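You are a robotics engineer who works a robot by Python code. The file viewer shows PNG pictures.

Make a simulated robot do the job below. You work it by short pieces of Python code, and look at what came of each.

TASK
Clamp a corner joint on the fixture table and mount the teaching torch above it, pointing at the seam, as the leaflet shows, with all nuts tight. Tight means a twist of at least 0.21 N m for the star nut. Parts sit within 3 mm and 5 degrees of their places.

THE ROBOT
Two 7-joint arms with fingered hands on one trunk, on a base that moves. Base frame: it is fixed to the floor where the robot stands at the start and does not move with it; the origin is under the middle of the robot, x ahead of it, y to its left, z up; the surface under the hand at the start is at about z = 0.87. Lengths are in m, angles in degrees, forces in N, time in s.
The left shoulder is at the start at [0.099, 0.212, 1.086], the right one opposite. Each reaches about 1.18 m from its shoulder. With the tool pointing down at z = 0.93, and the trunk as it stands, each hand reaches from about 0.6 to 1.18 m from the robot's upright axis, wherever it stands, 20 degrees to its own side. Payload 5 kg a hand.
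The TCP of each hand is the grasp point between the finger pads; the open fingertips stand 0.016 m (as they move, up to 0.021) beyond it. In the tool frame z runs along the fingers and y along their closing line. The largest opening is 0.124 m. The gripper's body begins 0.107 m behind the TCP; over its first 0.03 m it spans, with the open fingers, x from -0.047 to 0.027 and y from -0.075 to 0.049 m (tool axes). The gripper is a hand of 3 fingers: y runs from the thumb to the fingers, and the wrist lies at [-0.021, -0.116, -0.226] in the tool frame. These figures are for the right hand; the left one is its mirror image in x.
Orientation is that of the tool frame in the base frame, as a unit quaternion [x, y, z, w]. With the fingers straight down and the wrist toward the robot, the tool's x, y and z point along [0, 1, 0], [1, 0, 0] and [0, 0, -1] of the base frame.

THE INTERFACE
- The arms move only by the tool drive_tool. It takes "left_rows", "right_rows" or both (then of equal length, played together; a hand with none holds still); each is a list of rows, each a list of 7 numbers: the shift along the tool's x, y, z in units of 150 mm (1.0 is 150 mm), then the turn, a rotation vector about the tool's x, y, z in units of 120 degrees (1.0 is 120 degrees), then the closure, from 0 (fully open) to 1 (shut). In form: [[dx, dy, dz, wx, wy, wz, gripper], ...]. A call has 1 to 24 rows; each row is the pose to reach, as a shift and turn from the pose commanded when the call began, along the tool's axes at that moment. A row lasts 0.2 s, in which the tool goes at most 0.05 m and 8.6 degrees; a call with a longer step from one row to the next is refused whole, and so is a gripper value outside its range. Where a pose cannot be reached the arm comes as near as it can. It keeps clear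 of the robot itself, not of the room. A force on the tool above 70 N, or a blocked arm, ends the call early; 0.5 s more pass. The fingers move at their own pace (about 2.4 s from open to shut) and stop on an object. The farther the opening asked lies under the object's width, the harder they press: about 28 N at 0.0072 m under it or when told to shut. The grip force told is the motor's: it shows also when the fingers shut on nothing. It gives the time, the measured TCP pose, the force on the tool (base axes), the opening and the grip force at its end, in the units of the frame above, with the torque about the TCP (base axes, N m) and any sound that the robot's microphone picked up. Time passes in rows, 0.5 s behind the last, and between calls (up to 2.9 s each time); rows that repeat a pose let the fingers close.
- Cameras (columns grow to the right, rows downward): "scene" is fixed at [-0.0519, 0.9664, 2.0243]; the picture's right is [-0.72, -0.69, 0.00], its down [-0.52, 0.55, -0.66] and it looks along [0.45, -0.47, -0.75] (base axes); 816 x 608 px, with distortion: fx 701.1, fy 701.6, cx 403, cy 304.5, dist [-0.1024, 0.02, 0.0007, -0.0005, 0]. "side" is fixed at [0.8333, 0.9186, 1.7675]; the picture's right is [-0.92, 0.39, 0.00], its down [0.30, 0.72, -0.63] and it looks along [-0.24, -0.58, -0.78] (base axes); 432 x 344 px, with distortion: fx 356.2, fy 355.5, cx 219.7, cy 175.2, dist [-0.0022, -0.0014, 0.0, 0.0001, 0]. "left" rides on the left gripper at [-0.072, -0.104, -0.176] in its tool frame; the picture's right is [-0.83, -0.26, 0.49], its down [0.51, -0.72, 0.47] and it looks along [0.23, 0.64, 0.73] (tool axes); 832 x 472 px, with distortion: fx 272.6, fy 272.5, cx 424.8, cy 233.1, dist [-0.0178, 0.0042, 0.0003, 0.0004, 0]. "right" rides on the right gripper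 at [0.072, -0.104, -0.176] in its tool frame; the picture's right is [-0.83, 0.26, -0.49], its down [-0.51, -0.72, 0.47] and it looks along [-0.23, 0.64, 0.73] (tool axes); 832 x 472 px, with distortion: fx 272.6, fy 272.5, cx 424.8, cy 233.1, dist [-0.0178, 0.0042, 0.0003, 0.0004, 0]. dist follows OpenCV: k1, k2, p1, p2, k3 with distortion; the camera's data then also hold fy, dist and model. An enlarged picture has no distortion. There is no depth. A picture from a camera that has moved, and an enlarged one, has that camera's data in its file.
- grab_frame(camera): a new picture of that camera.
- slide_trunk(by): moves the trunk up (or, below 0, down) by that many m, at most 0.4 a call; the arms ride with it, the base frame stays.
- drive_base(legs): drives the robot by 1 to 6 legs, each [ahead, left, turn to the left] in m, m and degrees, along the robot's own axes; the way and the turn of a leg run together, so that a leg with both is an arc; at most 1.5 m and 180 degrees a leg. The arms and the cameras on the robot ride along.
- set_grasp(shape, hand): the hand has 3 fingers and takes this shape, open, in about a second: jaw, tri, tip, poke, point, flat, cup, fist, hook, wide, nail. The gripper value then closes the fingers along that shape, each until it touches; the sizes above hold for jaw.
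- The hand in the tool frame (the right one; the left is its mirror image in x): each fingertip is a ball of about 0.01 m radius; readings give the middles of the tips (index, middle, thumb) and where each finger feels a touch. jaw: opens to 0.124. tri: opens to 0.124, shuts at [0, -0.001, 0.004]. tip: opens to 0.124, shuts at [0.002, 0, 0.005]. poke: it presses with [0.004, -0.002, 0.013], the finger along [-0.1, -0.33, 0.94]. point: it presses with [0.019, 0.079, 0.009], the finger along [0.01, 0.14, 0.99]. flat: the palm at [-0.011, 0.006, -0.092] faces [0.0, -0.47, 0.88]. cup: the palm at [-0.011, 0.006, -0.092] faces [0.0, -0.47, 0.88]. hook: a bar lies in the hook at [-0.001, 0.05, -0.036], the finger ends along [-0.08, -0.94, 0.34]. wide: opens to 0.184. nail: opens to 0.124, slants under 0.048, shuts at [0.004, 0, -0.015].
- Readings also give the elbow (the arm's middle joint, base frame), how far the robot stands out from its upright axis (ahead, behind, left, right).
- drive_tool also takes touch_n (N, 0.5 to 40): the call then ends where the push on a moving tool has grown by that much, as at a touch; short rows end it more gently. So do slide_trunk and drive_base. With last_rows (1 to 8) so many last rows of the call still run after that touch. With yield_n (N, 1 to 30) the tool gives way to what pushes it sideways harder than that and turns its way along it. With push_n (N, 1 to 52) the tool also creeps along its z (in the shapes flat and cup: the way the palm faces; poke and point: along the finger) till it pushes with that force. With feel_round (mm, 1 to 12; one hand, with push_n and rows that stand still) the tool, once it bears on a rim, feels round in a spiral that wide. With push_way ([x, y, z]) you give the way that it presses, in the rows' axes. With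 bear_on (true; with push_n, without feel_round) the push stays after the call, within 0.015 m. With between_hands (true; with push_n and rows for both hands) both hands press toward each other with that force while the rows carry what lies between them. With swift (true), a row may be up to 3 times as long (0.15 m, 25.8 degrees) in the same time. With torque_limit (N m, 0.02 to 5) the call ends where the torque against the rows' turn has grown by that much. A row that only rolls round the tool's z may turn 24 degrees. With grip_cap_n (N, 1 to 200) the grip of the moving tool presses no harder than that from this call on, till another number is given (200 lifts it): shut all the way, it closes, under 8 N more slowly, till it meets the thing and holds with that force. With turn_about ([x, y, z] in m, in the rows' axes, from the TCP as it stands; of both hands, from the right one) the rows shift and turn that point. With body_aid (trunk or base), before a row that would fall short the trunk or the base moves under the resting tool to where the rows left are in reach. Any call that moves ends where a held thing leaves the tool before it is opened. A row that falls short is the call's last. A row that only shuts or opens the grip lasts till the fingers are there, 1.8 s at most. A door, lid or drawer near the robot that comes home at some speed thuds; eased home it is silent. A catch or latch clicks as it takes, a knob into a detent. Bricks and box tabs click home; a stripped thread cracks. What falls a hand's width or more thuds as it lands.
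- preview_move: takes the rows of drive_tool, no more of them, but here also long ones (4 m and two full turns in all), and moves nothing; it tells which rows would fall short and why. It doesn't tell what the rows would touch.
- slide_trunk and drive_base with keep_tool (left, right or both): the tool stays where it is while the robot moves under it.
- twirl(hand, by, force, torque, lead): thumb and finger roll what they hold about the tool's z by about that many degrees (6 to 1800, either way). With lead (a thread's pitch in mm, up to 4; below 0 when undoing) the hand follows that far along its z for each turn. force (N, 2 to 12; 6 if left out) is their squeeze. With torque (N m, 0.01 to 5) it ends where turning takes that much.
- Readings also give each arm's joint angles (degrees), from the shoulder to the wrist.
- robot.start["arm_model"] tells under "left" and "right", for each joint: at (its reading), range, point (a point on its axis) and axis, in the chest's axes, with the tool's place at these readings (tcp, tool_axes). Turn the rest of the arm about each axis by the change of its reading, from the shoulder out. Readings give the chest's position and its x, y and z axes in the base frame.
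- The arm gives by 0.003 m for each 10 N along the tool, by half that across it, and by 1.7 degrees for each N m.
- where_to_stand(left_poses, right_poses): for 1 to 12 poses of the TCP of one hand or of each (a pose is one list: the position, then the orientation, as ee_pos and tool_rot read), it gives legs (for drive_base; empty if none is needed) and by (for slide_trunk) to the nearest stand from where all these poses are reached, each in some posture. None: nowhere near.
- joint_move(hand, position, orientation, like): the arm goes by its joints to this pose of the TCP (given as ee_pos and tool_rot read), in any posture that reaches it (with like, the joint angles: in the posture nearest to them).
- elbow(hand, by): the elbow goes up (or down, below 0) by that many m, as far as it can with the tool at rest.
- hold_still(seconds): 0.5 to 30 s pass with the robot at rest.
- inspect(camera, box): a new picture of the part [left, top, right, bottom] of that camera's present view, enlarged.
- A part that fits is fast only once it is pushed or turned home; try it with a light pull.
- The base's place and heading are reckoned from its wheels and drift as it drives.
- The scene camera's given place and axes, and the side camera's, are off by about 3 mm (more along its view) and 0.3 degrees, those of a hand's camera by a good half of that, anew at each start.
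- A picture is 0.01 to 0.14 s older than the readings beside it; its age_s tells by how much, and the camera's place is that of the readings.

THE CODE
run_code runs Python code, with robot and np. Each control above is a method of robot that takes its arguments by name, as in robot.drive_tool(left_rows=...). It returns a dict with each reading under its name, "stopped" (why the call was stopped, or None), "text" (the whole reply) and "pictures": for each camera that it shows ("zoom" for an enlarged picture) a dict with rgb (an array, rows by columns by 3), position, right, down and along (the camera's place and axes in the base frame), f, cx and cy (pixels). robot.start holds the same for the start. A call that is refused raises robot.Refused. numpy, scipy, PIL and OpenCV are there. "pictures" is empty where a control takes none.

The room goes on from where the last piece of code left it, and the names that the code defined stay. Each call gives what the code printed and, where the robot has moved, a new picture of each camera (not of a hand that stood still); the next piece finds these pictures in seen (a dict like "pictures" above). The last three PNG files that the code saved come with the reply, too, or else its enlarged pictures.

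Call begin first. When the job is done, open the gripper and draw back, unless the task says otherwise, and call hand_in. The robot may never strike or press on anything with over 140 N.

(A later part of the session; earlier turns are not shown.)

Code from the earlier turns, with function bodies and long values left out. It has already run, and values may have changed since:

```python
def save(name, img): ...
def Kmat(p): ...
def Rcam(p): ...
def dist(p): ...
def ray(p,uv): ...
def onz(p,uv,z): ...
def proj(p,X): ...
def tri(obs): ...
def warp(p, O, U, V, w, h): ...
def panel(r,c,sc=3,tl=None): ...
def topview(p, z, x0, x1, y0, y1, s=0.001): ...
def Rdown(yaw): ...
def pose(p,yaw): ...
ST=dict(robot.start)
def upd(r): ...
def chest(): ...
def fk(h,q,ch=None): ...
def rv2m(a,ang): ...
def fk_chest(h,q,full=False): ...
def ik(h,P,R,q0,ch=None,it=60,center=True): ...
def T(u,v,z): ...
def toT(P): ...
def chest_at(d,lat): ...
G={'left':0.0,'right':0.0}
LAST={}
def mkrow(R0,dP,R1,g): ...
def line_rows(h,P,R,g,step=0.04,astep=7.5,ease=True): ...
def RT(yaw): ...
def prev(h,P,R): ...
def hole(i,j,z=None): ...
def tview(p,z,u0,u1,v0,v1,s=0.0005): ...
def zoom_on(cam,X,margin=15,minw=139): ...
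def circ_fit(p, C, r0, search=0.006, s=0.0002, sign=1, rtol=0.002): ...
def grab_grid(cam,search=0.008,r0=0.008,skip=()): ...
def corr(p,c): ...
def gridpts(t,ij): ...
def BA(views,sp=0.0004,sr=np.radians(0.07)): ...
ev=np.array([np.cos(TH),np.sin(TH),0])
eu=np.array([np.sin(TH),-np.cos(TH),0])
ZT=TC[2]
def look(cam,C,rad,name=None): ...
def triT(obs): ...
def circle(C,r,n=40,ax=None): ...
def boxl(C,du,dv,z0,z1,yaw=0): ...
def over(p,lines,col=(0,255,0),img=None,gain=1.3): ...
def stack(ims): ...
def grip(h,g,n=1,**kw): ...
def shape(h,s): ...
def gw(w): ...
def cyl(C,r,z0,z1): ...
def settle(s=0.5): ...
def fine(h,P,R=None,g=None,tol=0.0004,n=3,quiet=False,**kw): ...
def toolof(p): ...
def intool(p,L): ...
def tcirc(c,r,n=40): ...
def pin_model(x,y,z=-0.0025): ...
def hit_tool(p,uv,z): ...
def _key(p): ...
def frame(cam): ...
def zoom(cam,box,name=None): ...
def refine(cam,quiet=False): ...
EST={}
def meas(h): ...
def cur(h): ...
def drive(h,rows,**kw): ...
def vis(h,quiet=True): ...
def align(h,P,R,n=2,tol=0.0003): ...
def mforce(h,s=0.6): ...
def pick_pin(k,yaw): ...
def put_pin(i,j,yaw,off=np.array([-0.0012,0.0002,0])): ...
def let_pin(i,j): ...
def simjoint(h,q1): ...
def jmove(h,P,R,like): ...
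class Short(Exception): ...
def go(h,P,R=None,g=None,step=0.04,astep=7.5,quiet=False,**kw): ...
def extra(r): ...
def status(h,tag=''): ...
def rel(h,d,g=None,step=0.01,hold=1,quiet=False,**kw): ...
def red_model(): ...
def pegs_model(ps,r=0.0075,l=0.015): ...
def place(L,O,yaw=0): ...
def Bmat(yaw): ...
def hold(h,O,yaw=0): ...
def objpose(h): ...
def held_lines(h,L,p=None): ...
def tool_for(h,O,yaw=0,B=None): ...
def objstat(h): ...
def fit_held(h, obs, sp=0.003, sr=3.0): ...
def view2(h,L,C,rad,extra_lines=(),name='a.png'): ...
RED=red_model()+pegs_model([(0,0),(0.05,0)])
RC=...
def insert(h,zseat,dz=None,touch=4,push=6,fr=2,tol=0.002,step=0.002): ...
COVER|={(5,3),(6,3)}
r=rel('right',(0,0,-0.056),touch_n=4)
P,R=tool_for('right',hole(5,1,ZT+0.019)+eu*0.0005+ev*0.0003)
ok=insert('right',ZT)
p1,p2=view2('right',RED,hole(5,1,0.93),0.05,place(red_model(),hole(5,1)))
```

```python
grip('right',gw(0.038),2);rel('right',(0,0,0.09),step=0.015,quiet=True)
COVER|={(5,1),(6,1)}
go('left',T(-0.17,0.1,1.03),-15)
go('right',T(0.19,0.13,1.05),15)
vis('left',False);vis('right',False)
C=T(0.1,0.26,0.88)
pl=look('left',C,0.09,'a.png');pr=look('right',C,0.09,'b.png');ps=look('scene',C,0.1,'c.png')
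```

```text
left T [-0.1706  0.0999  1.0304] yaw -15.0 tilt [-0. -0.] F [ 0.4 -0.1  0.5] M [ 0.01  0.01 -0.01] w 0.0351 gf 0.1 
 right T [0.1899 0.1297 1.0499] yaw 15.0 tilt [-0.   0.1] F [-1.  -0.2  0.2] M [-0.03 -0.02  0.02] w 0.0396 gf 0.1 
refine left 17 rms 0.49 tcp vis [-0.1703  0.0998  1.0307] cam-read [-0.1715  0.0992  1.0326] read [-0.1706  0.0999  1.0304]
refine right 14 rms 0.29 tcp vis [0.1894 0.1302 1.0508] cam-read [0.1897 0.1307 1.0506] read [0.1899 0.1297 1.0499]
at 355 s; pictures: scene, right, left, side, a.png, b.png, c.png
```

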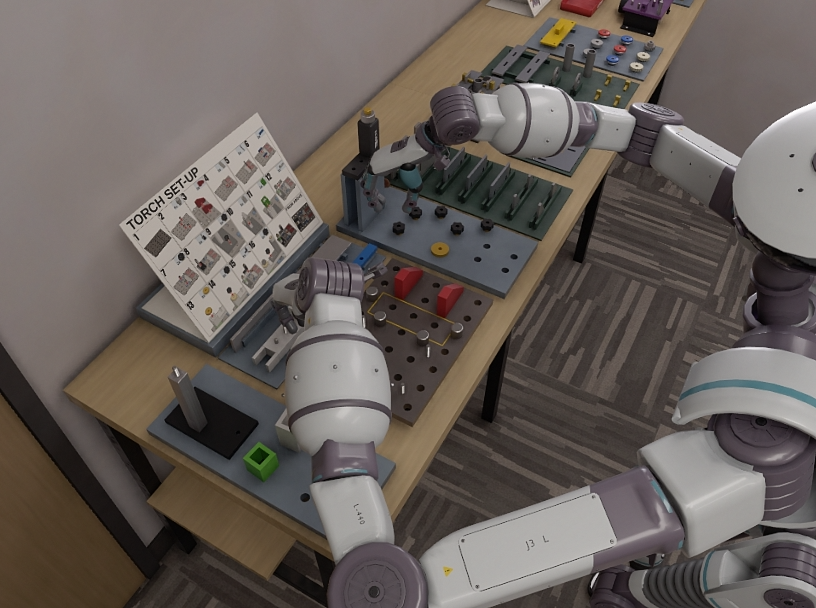

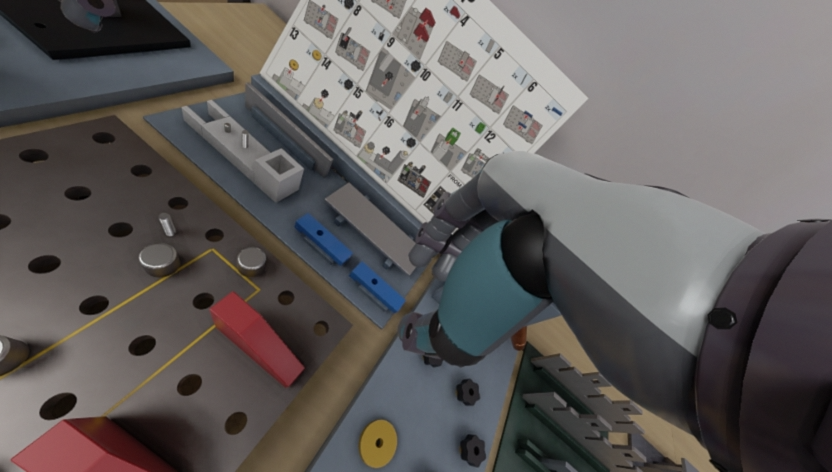

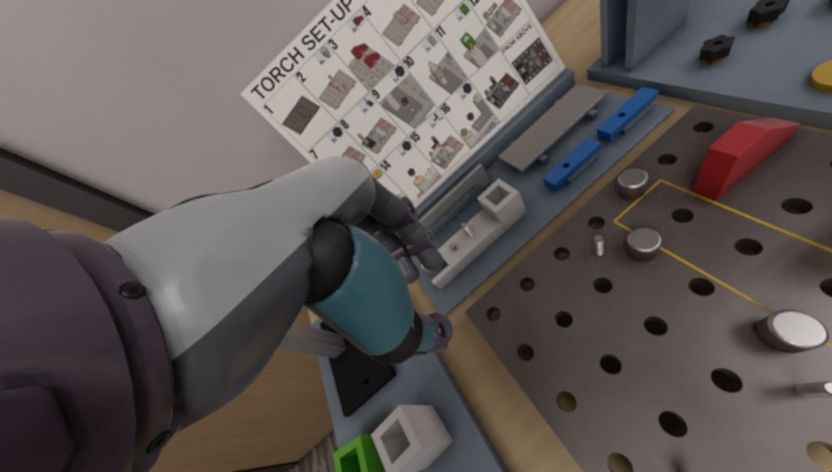

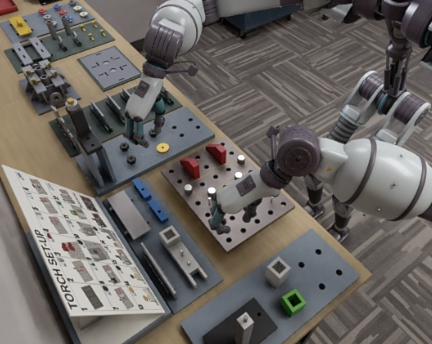

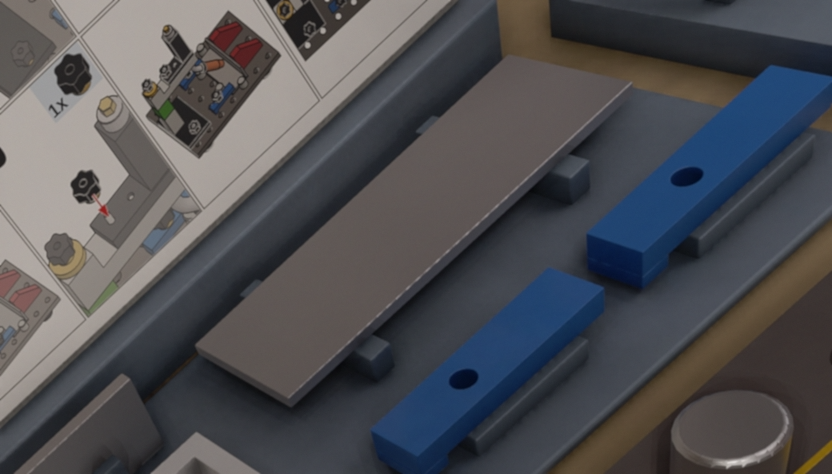

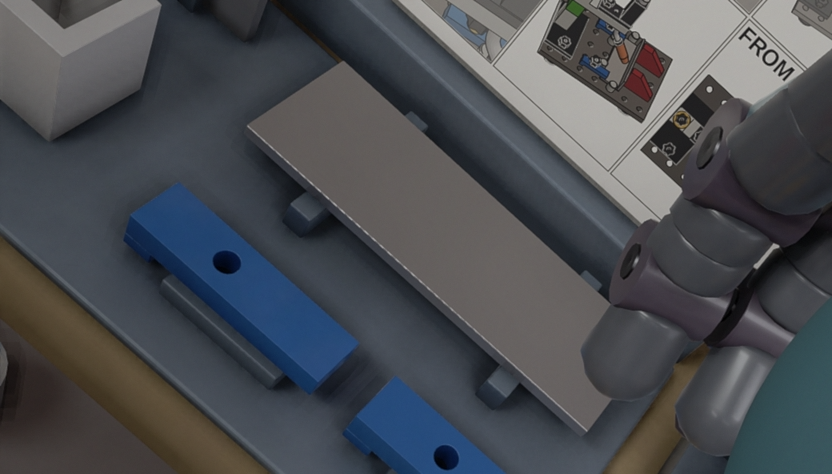

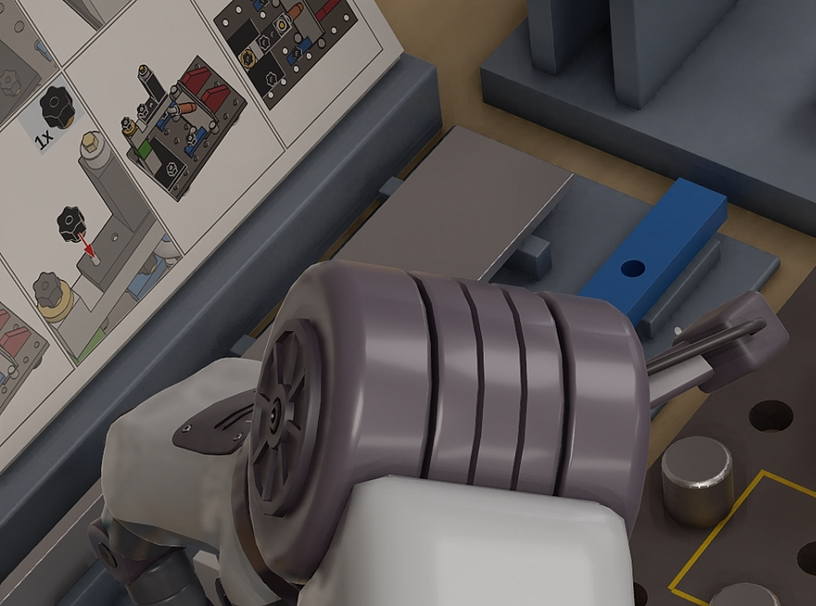

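```python
for n,a,b in[('plate L far',(196,344),(343,61)),('plate L near',(289,402),(247,126)),('plate R near',(632,84),(586,431)),('plate L near bottom',(291,407),(247,131)),
 ('c1 L far',(372,431),(179,182)),('c1 L near',(417,455),(130,216)),('c1 R far',(552,268),(360,344)),('c1 R near',(604,288),(317,382)),('c1 hole',(463,378),(227,261)),('c1 R near bot',(604,316),(310,393)),
 ('c2 L far',(587,232),(397,376)),('c2 L near',(642,252),(356,413)),('c2 hole',(687,176),(446,457)),('c2 L near bottom',(640,289),(343,433)),
 ('rail',(370,381),(301,237))]:
    print(n,*triT([(pl,a),(pr,b)]))
print('R far',*triT([(pl,(511,56)),(ps,(455,126))]))
print('c2 R far',*triT([(pl,(772,66)),(ps,(680,178))]))
print('leaf base top front R',*triT([(pl,(497,0)),(ps,(435,66))]))
C=T(-0.1,0.26,0.89)
pl2=look('left',C,0.08,'a.png');pr2=look('right',C,0.08,'b.png');ps2=look('side',C,0.1,'c.png')
```

```text
plate L far [0.0236 0.3041 0.8757] [0.2 0.2]
plate L near [0.0232 0.2497 0.8731] [0.8 0.8]
plate R near [0.1969 0.2495 0.8744] [0.4 0.4]
plate L near bottom [0.0235 0.2503 0.8694] [1. 1.]
c1 L far [0.0275 0.2105 0.8768] [0.7 0.7]
c1 L near [0.0277 0.1891 0.8772] [0.1 0.1]
c1 R far [0.1126 0.2106 0.8766] [0.7 0.7]
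c1 R near [0.1119 0.1889 0.8771] [0.2 0.2]
c1 hole [0.0601 0.2    0.8777] [0.3 0.3]
c1 R near bot [0.1118 0.1899 0.8635] [1.1 1.1]
c2 L far [0.13   0.211  0.8771] [0.3 0.3]
c2 L near [0.1289 0.1892 0.8778] [0.5 0.5]
c2 hole [0.1622 0.1998 0.8775] [0.3 0.3]
c2 L near bottom [0.1296 0.1902 0.8587] [0.2 0.2]
rail [0.0615 0.2511 0.8423] [1.4 1.4]
R far [0.2028 0.3096 0.8679] [0.6 0.6]
c2 R far [0.2141 0.2104 0.8767] [0.2 0.2]
leaf base top front R [0.2177 0.3285 0.8795] [0.1 0.1]
at 355 s; pictures: a.png, b.png, c.png
```

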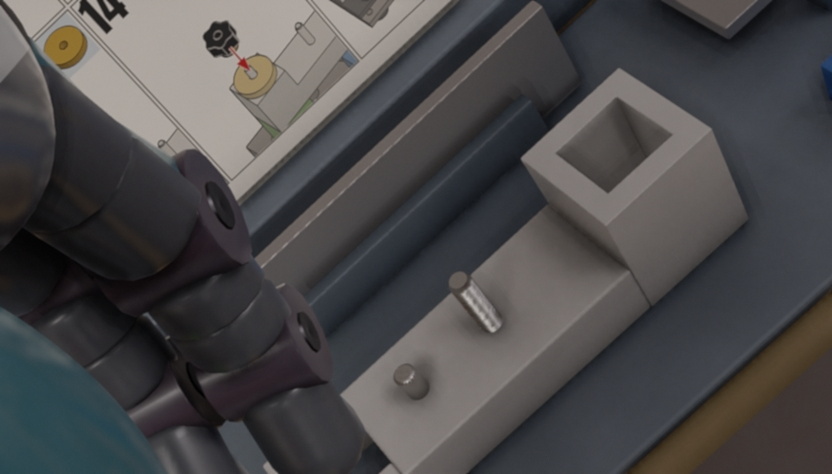

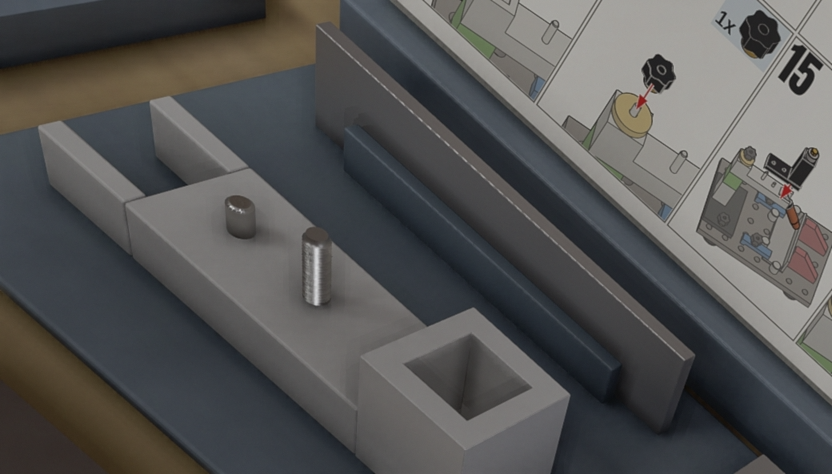

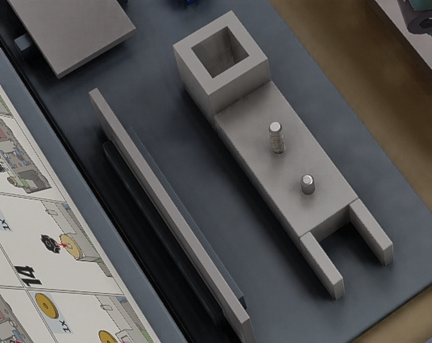

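```python
for n,o in[('up R top near',[(pl2,(541,5)),(pr2,(686,364)),(ps2,(96,88))]),('up R top far',[(pl2,(532,2)),(pr2,(695,356)),(ps2,(89,93))]),('up R bottom near',[(pl2,(580,80)),(pr2,(662,436))]),
 ('slot R top near',[(pl2,(533,104)),(pr2,(611,372))]),
 ('sock top R far',[(pl2,(618,68)),(pr2,(570,394)),(ps2,(173,44))]),('sock top R near',[(pl2,(712,127)),(pr2,(465,450)),(ps2,(231,10))]),('sock top L near',[(pl2,(607,224)),(pr2,(361,357)),(ps2,(267,58))]),('sock top L far',[(pl2,(521,159)),(pr2,(474,307)),(ps2,(208,94))]),
 ('hole R far',[(pl2,(617,97)),(pr2,(531,387))]),('hole R near',[(pl2,(672,134)),(pr2,(465,420))]),('hole L near',[(pl2,(611,192)),(pr2,(404,364))]),('hole L far',[(pl2,(556,153)),(pr2,(470,334))]),
 ('beam at sock near',[(pl2,(630,270)),(pr2,(356,405))]),('bottom at sock near',[(pl2,(650,306)),(pr2,(354,455))]),('stud top',[(pl2,(459,279)),(pr2,(316,234)),(ps2,(275,126))]),('pin top',[(pl2,(405,374)),(pr2,(238,203)),(ps2,(308,179))]),
 ('fork tip near',[(pr2,(38,127)),(ps2,(394,245))]),('fork tip far',[(pr2,(170,96)),(ps2,(333,282))]),('fork root near',[(pr2,(126,203)),(ps2,(358,198))])]:
    print(n,*triT(o))
print(toT(onz(pr2,[(317,26),(327,22)],0.898)))
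```

```text
up R top near [-0.0126  0.2927  0.8983] [0.7 0.5 0.7]
up R top far [-0.0133  0.2977  0.8984] [0.1 0.5 0.6]
up R bottom near [-0.0122  0.2941  0.8549] [0.2 0.2]
slot R top near [-0.0351  0.2851  0.8736] [0.5 0.5]
sock top R far [-0.0187  0.2417  0.906 ] [0.1 0.5 0.4]
sock top R near [-0.0184  0.2004  0.9053] [0.5 0.1 0.5]
sock top L near [-0.0598  0.2004  0.9051] [0.4 0.2 0.4]
sock top L far [-0.0602  0.2418  0.9056] [0.3 0.5 0.3]
hole R far [-0.0266  0.2335  0.9058] [0.2 0.2]
hole R near [-0.0266  0.2079  0.9061] [0. 0.]
hole L near [-0.0514  0.2078  0.9061] [0.4 0.4]
hole L far [-0.052   0.2333  0.9057] [0. 0.]
beam at sock near [-0.0607  0.1999  0.8811] [0.7 0.7]
bottom at sock near [-0.0605  0.2004  0.8558] [0.1 0.1]
stud top [-0.1019  0.221   0.9074] [0.4 0.2 0.4]
pin top [-0.134   0.2206  0.8911] [0.3 0.3 0.5]
fork tip near [-0.1917  0.2006  0.8777] [0.6 0.6]
fork tip far [-0.19    0.2411  0.8797] [0.4 0.4]
fork root near [-0.1562  0.201   0.8786] [0.3 0.3]
[[-0.1869  0.293   0.898 ]
 [-0.1877  0.2976  0.898 ]]
at 355 s; pictures: none, as the robot has not moved
```

```python
C=T(0.12,0.325,0.875)
pa=look('left',C,0.05);pb=look('right',T(0.06,0.325,0.875),0.05);pc=look('scene',T(0.2,0.325,0.875),0.05)
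def uline(v,z,u0=-0.05,u1=0.218):return np.array([T(u,v,z) for u in np.linspace(u0,u1,8)])
L=[uline(0.3285,0.8795),uline(0.3285,0.85)]
PL=boxl(T(0.1102,0.277,0),0.174,0.055,0.87,0.875)
save('a.png',stack([over(p,PL,(0,200,255),over(p,L)) for p in(pa,pb,pc)]))
```

```text
at 355 s; pictures: a.png
```

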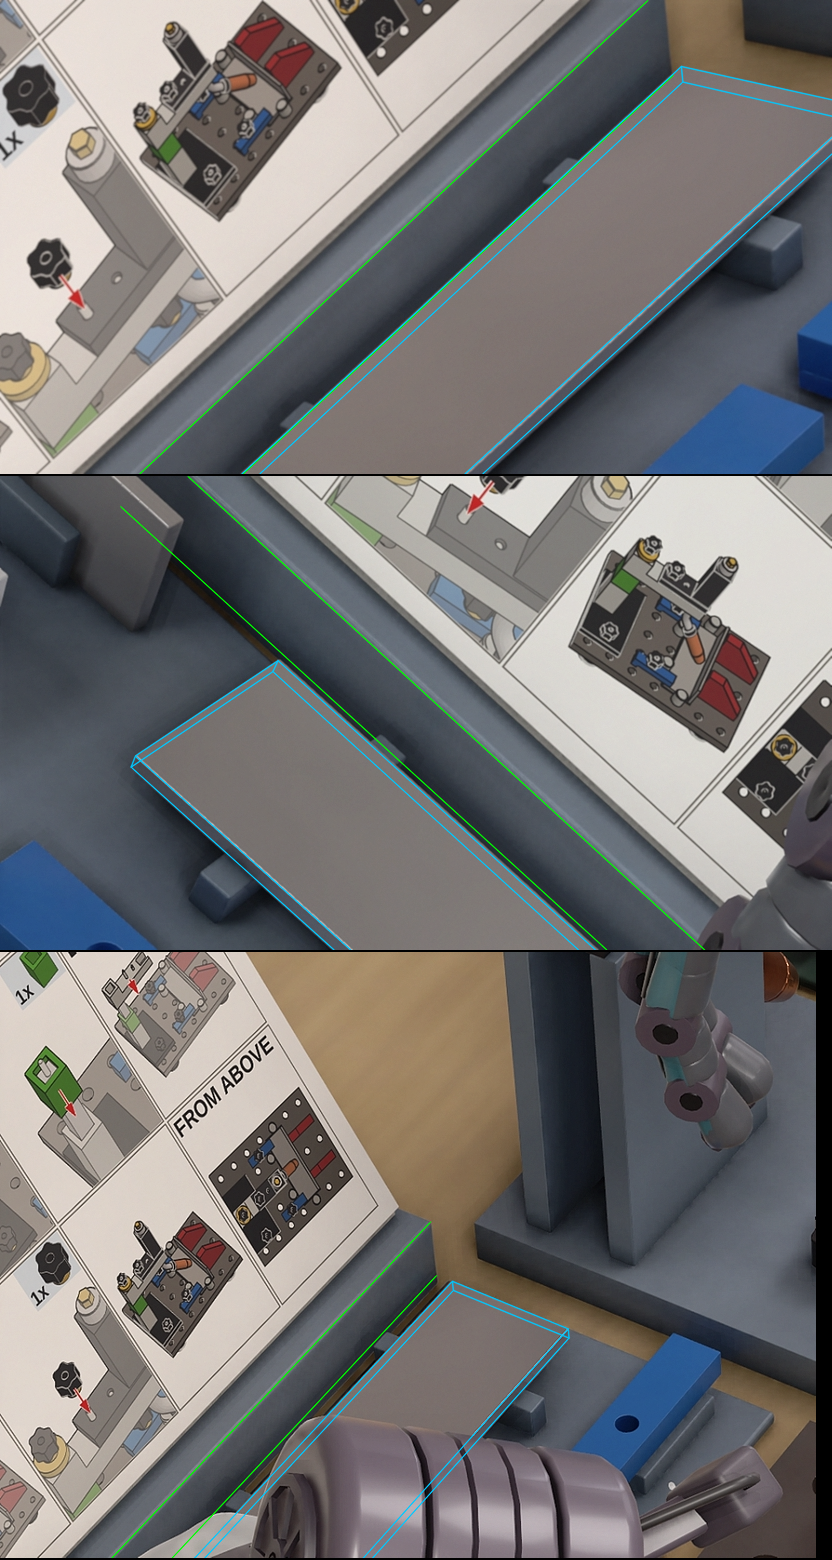

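```python
PLATE=[np.array(l) for l in[[(-0.087,-0.0275,z),(0.087,-0.0275,z),(0.087,0.0275,z),(-0.087,0.0275,z),(-0.087,-0.0275,z)] for z in(0,0.005)]]
go('left',T(-0.2,0.1,1.03),-25)
go('right',T(0.11,0.24,1.0),0,g=gw(0.064))
align('right',T(0.11,0.2725,0.93),0)
print(ST['right_fingertips'],ST['right_joint angles'],toT(ST['right_elbow']))
r=rel('right',(0,0,-0.03),touch_n=3)
vis('right',False);vis('left')
PL=place(PLATE,T(0.1102,0.277,0.87))
def tips(h):
    P,R=cur(h);return [P+R@np.array(t) for t in ST[h+'_fingertips']]
print([toT(t) for t in tips('right')])
pa=look('left',T(0.11,0.29,0.89),0.05);pb=look('right',T(0.11,0.29,0.885),0.05);pc=look('side',T(0.11,0.29,0.89),0.05)
save('a.png',stack([over(p,PL) for p in(pa,pb,pc)]))
```

```text
left T [-0.2   0.1   1.03] yaw -25.0 tilt [ 0.1 -0. ] F [1.4 1.3 0.6] M [0. 0. 0.] w 0.0351 gf 0.1 
 right T [0.1103 0.24   0.9994] yaw -0.1 tilt [-0.  0.] F [ 0.1 -0.6  0.6] M [-0.05  0.01  0.  ] w 0.0621 gf 0.1 
refine: no holes
refine: no holes
refine: no holes
aligned right T [0.11   0.2725 0.93  ] yaw -0.0 tilt [-0.  0.] F [ 0.3  0.4 -0.3] M [-0.02  0.04 -0.01] w 0.0621 gf 0.1 
[[0.0124, 0.0413, 0.0051], [-0.0124, 0.0412, 0.0045], [0.0, -0.0431, 0.004]] [90.6, 25.4, -67.0, 69.9, 42.2, -66.7, 43.6] [ 0.385  -0.2043  1.1306]
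 right T [0.1101 0.2725 0.9   ] yaw -0.0 tilt [-0.  0.] F [-0.1  0.1 -0.4] M [-0.01  0.02  0.02] w 0.0621 gf 0.1 
refine: no holes
[array([0.0977, 0.3138, 0.8949]), array([0.1225, 0.3137, 0.8955]), array([0.1101, 0.2294, 0.896 ])]
at 362 s; pictures: scene, right, left, side, a.png
```

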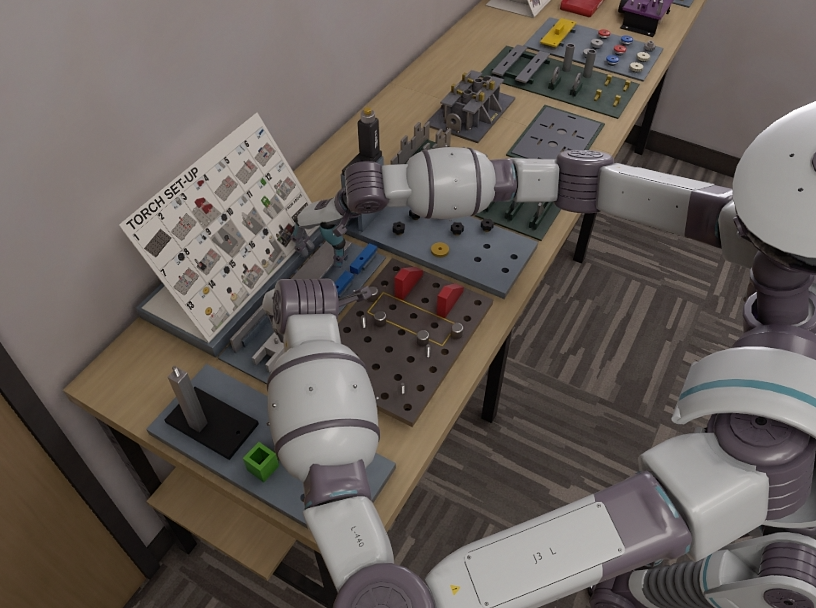

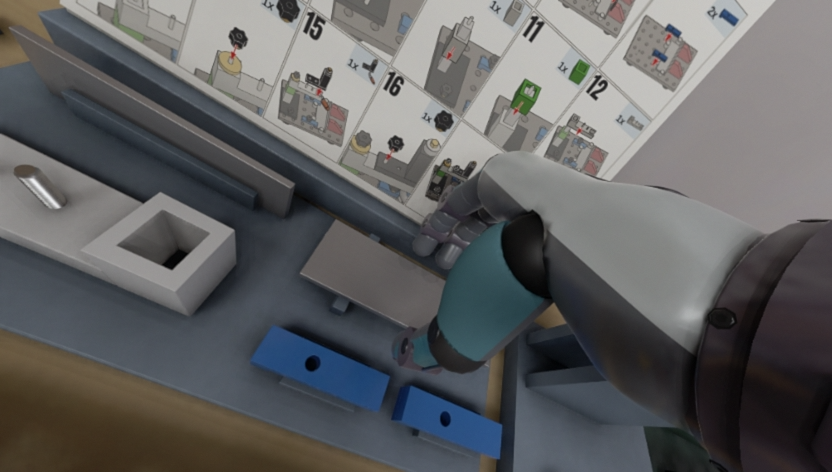

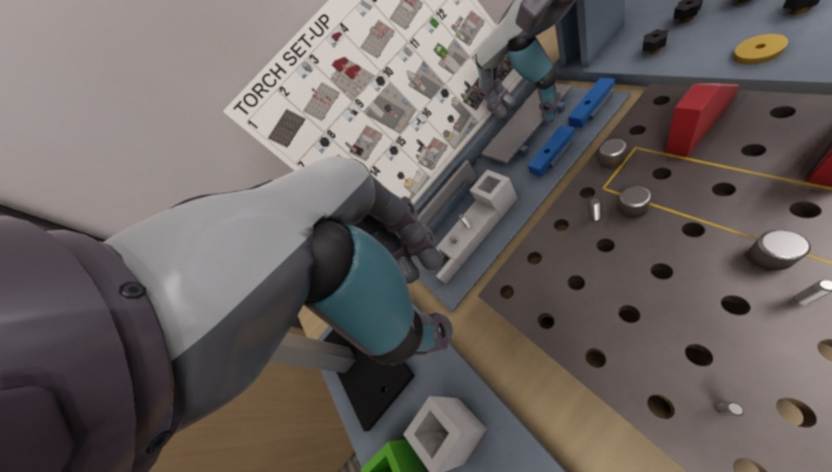

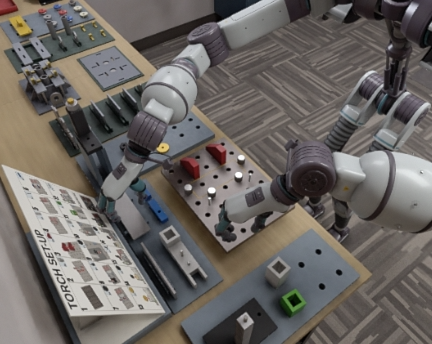

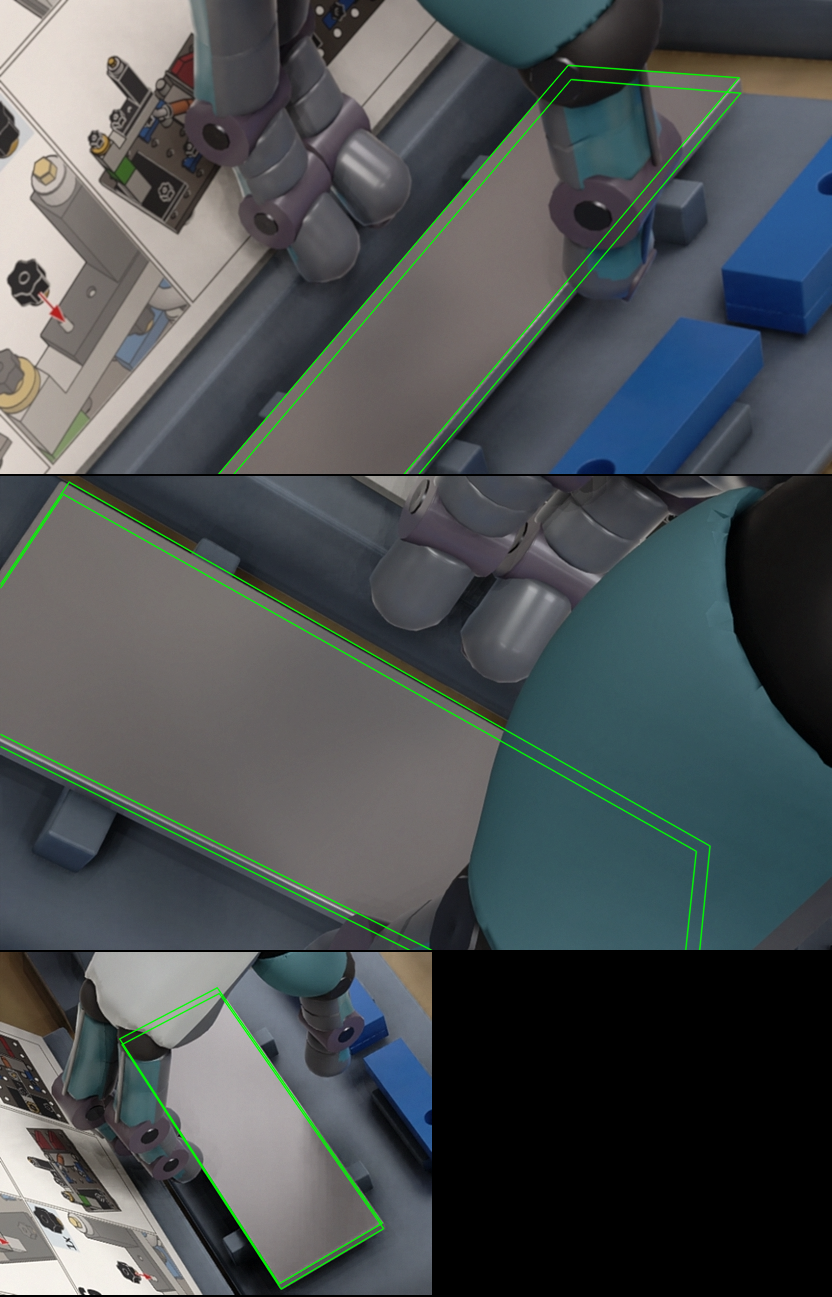

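```python
r=rel('right',(0,0.0005,-0.016),step=0.002,touch_n=3)
r=rel('right',(0,-0.004,0),step=0.001,touch_n=5)
P,R=cur('right')
r=rel('right',(0,0,0.879-P[2]),step=0.001,touch_n=3)
print([toT(t) for t in tips('right')],LAST['r'].get('right_touch'))
pa=look('left',T(0.11,0.28,0.885),0.06);pb=look('right',T(0.09,0.28,0.88),0.06);pc=look('side',T(0.11,0.28,0.885),0.05)
save('a.png',stack([over(p,PL) for p in(pa,pb,pc)]))
```

```text
right T [0.1103 0.2718 0.8917] yaw -0.2 tilt [0.  0.2] F [-0.5 -2.4  1.3] M [ 0.02 -0.   -0.01] w 0.0639 gf 0.1 STOP: stopped in row 8 (right hand): the force on the tool changed by as much as was asked; the comma
 right T [0.1104 0.2678 0.8917] yaw -0.2 tilt [0.  0.2] F [0.8 0.3 0.8] M [-0.03  0.02 -0.02] w 0.0647 gf 0.0 
 right T [0.1108 0.2703 0.8882] yaw -0.2 tilt [0.  0.2] F [-0.9  0.   1. ] M [ 0.07 -0.01  0.01] w 0.0647 gf 0.1 STOP: stopped in row 5 (right hand): the force on the tool changed by as much as was asked; the comma
[array([0.0992, 0.3122, 0.8829]), array([0.1227, 0.3121, 0.8841]), array([0.1107, 0.2272, 0.8841])] [None, [-0.0114, 0.0438, 0.01], None]
at 368 s; pictures: scene, right, side, a.png
```

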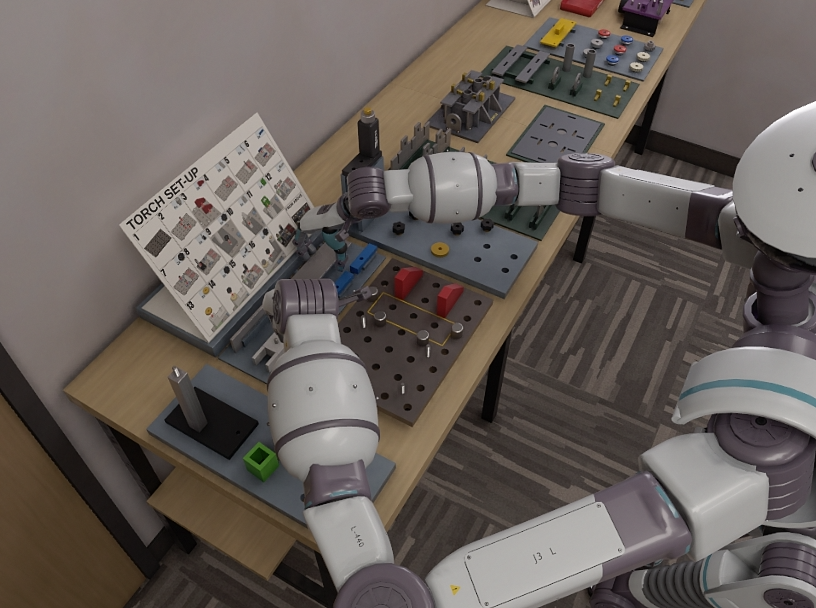

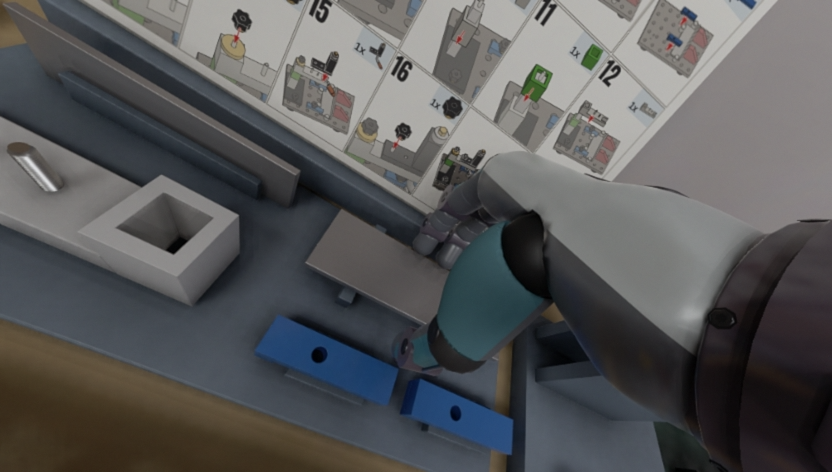

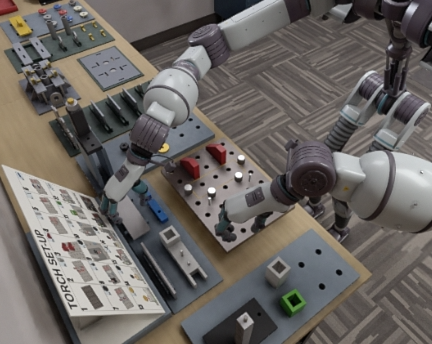

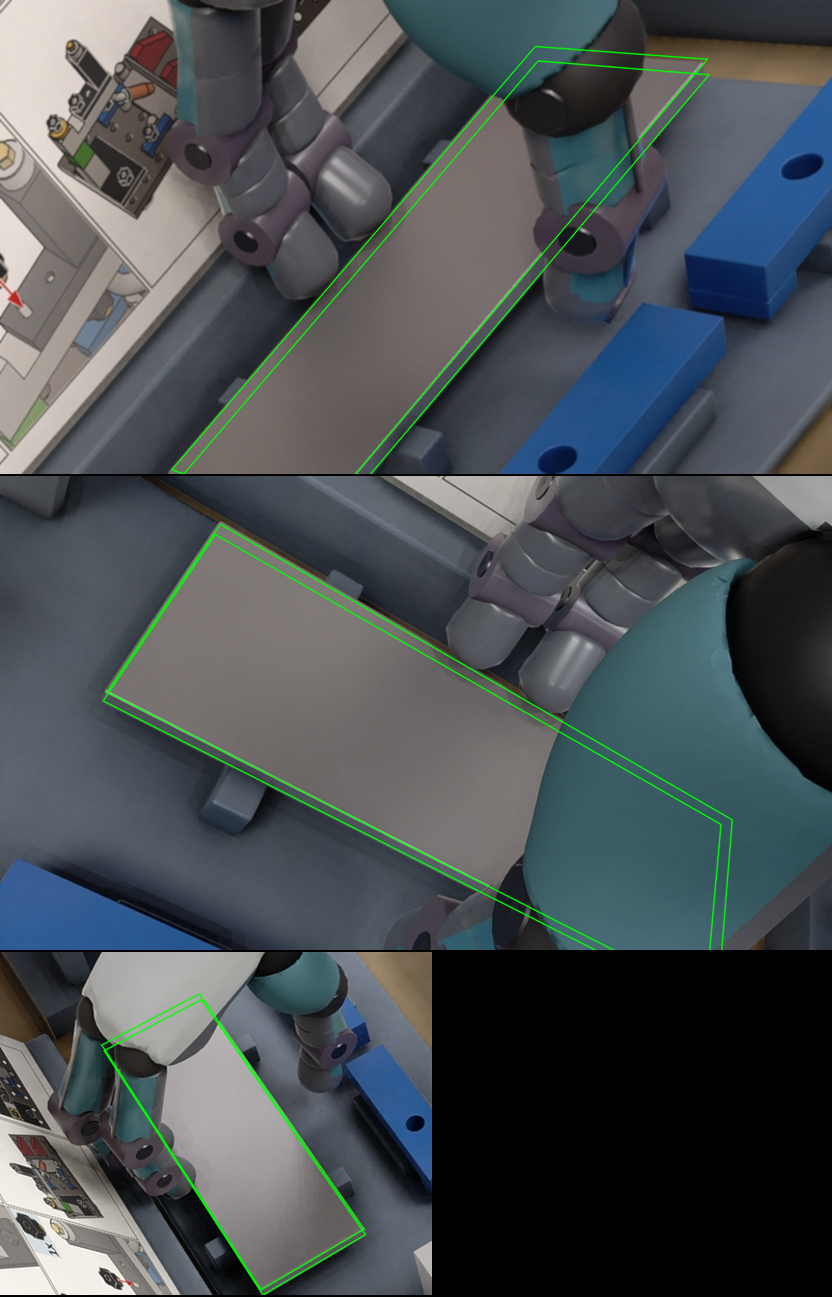

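```python
r=rel('right',(0,-0.003,-0.002),step=0.0005,g=gw(0.059),hold=3,touch_n=8)
print([toT(t) for t in tips('right')],LAST['r'].get('right_touch'))
pa=look('left',T(0.11,0.28,0.885),0.06);pb=look('right',T(0.09,0.28,0.88),0.06);pc=look('side',T(0.11,0.28,0.885),0.05)
save('a.png',stack([over(p,PL) for p in(pa,pb,pc)]))
```

```text
right T [0.1108 0.2673 0.8862] yaw -0.1 tilt [0.  0.2] F [-0.1  1.1  4.3] M [ 0.19 -0.08  0.04] w 0.0586 gf 0.0 
[array([0.0996, 0.3068, 0.8816]), array([0.1227, 0.3079, 0.8814]), array([0.1113, 0.2279, 0.8823])] [[0.0117, 0.0377, 0.0141], [-0.0121, 0.0383, 0.0146], None]
at 370 s; pictures: scene, right, side, a.png
```

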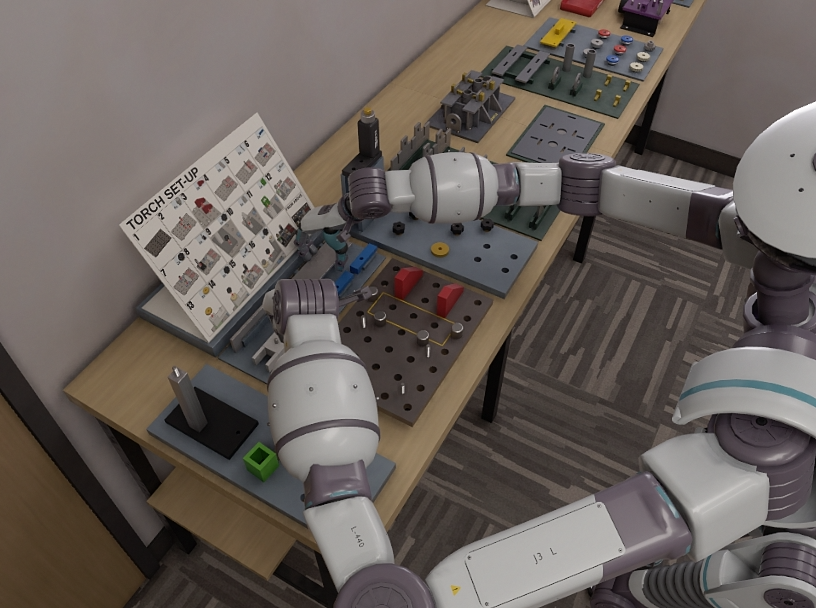

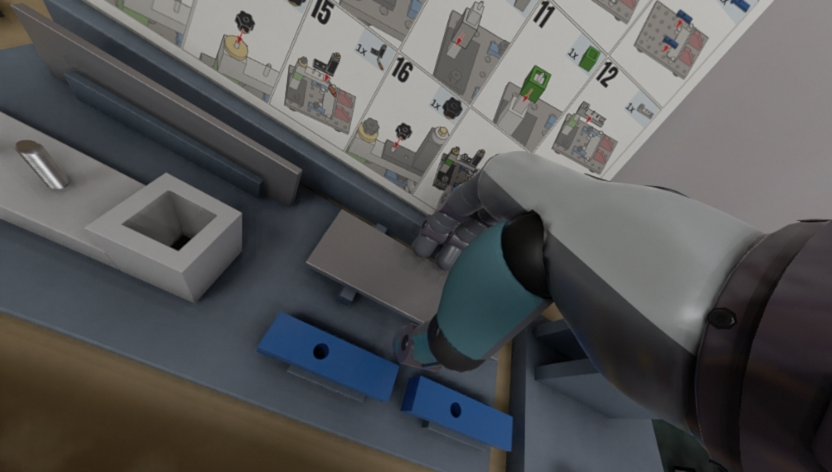

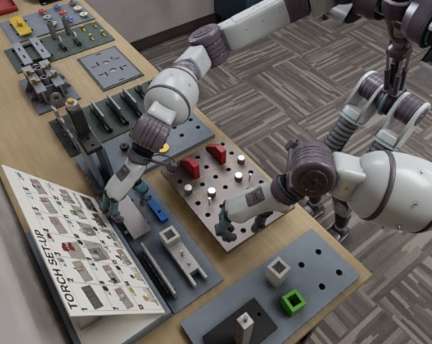

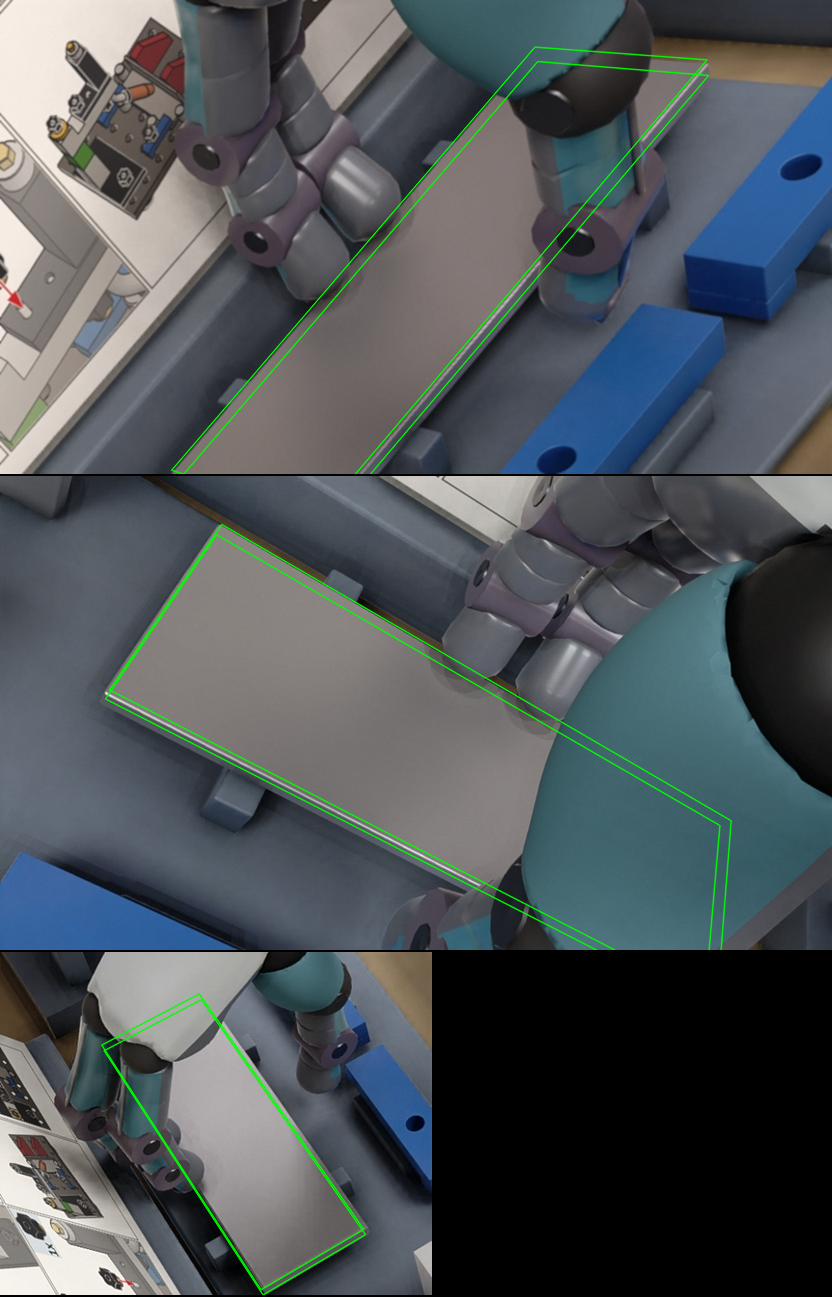

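```python
r=rel('right',(0,0,-0.001),step=0.001)
r=rel('right',(0,-0.007,0),step=0.001,hold=2,touch_n=10)
print([toT(t) for t in tips('right')],LAST['r'].get('right_touch'))
pa=look('left',T(0.11,0.28,0.885),0.06);pb=look('right',T(0.09,0.28,0.88),0.06);pc=look('side',T(0.11,0.28,0.885),0.05)
save('a.png',stack([over(p,PL) for p in(pa,pb,pc)]))
```

```text
right T [0.1108 0.2673 0.8852] yaw -0.1 tilt [0.  0.2] F [-0.7  3.3  7.4] M [ 0.27 -0.04  0.03] w 0.0586 gf 0.0 
 right T [0.1091 0.2598 0.8896] yaw 0.0 tilt [0.1 0.5] F [-0.   2.9  5. ] M [ 0.17 -0.08  0.06] w 0.0577 gf 0.0 
[array([0.0978, 0.2993, 0.8852]), array([0.1216, 0.298 , 0.886 ]), array([0.1097, 0.2205, 0.8855])] [[0.0124, 0.0348, 0.0128], [-0.0117, 0.0347, 0.0142], [0.0046, -0.0493, 0.0105]]
at 373 s; pictures: scene, right, side, a.png
```

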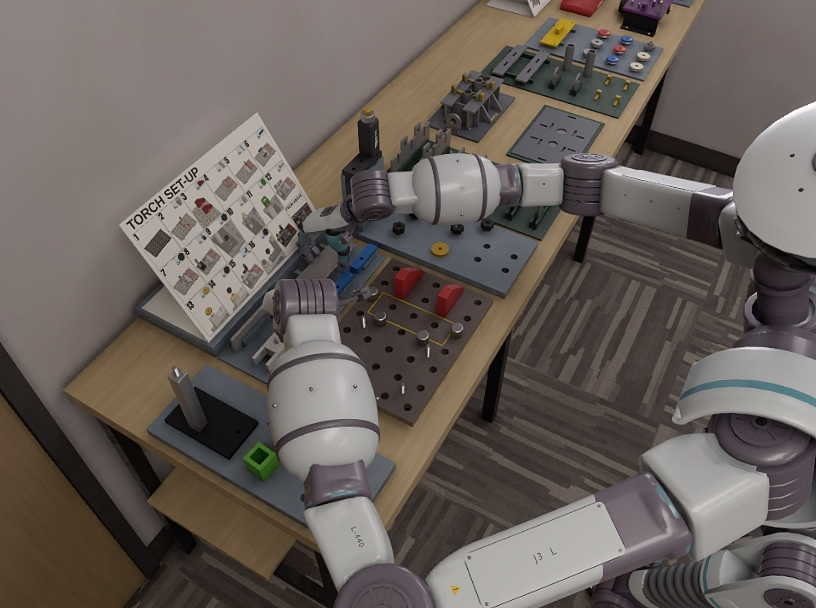

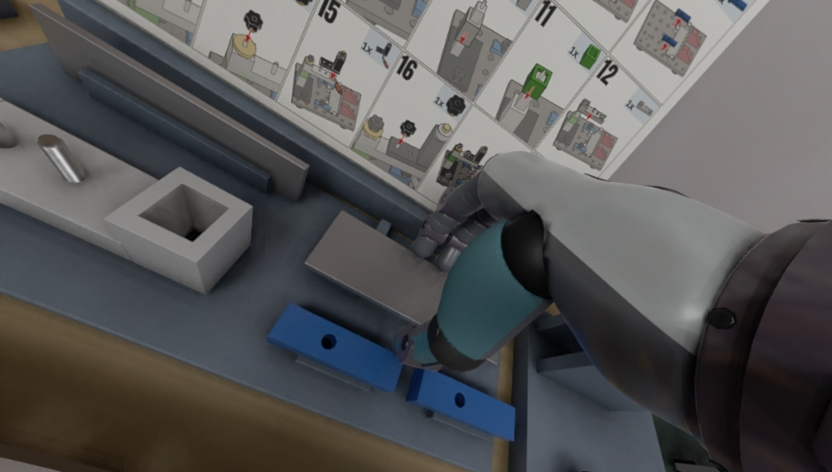

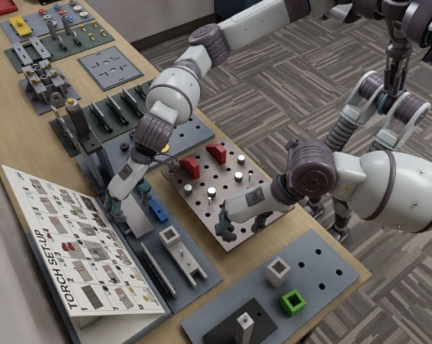

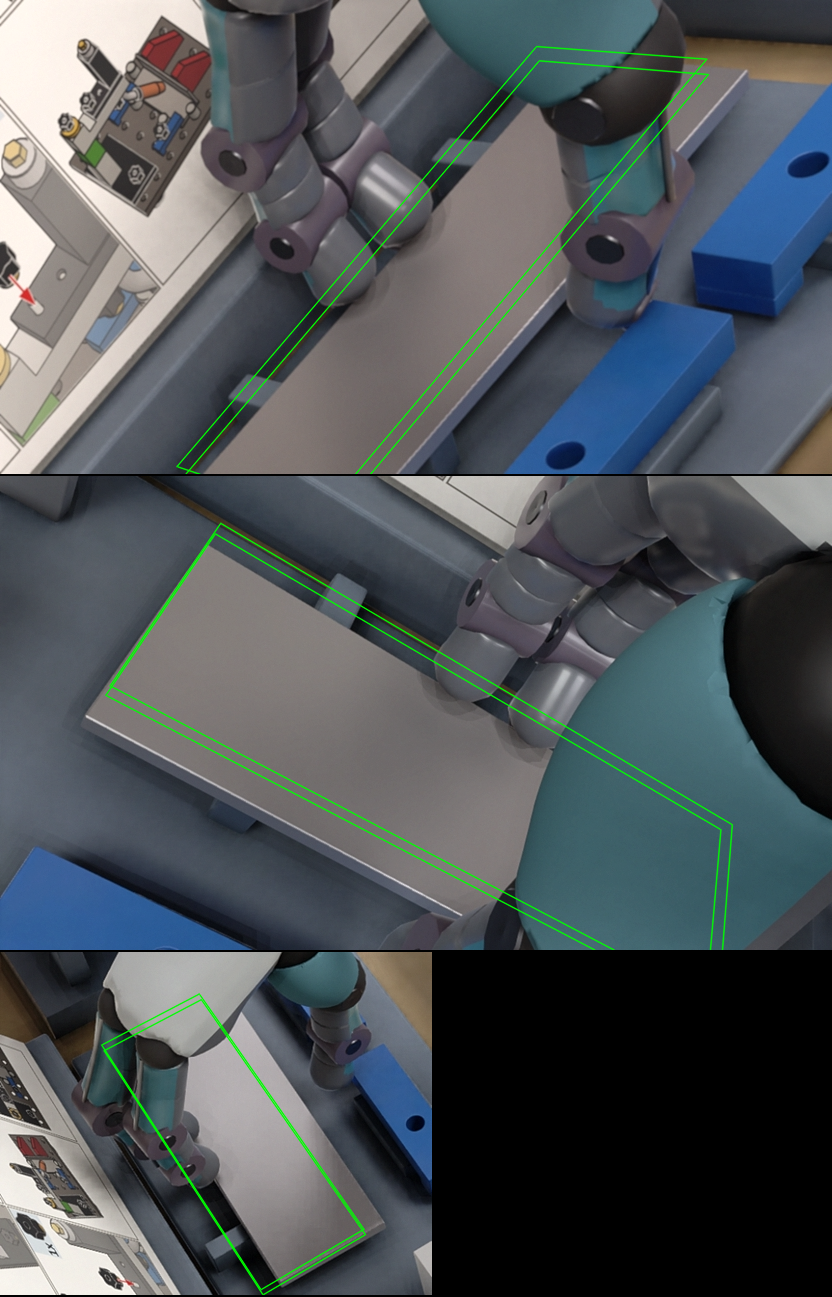

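```python
rel('right',(0,0.002,0.012),step=0.004);EST.pop('right')
vis('left');pa=look('left',T(0.11,0.27,0.875),0.075);pb=look('right',T(0.08,0.27,0.875),0.06)
PL=place(PLATE,T(0.1102,0.268,0.87))
save('a.png',stack([over(p,PL) for p in(pa,pb)]))
```

```text
right T [0.1106 0.2603 0.8967] yaw -0.2 tilt [-0.1 -0.1] F [-0.7  1.   0.3] M [0.02 0.   0.04] w 0.0577 gf 0.1
at 374 s; pictures: scene, right, side, a.png
```

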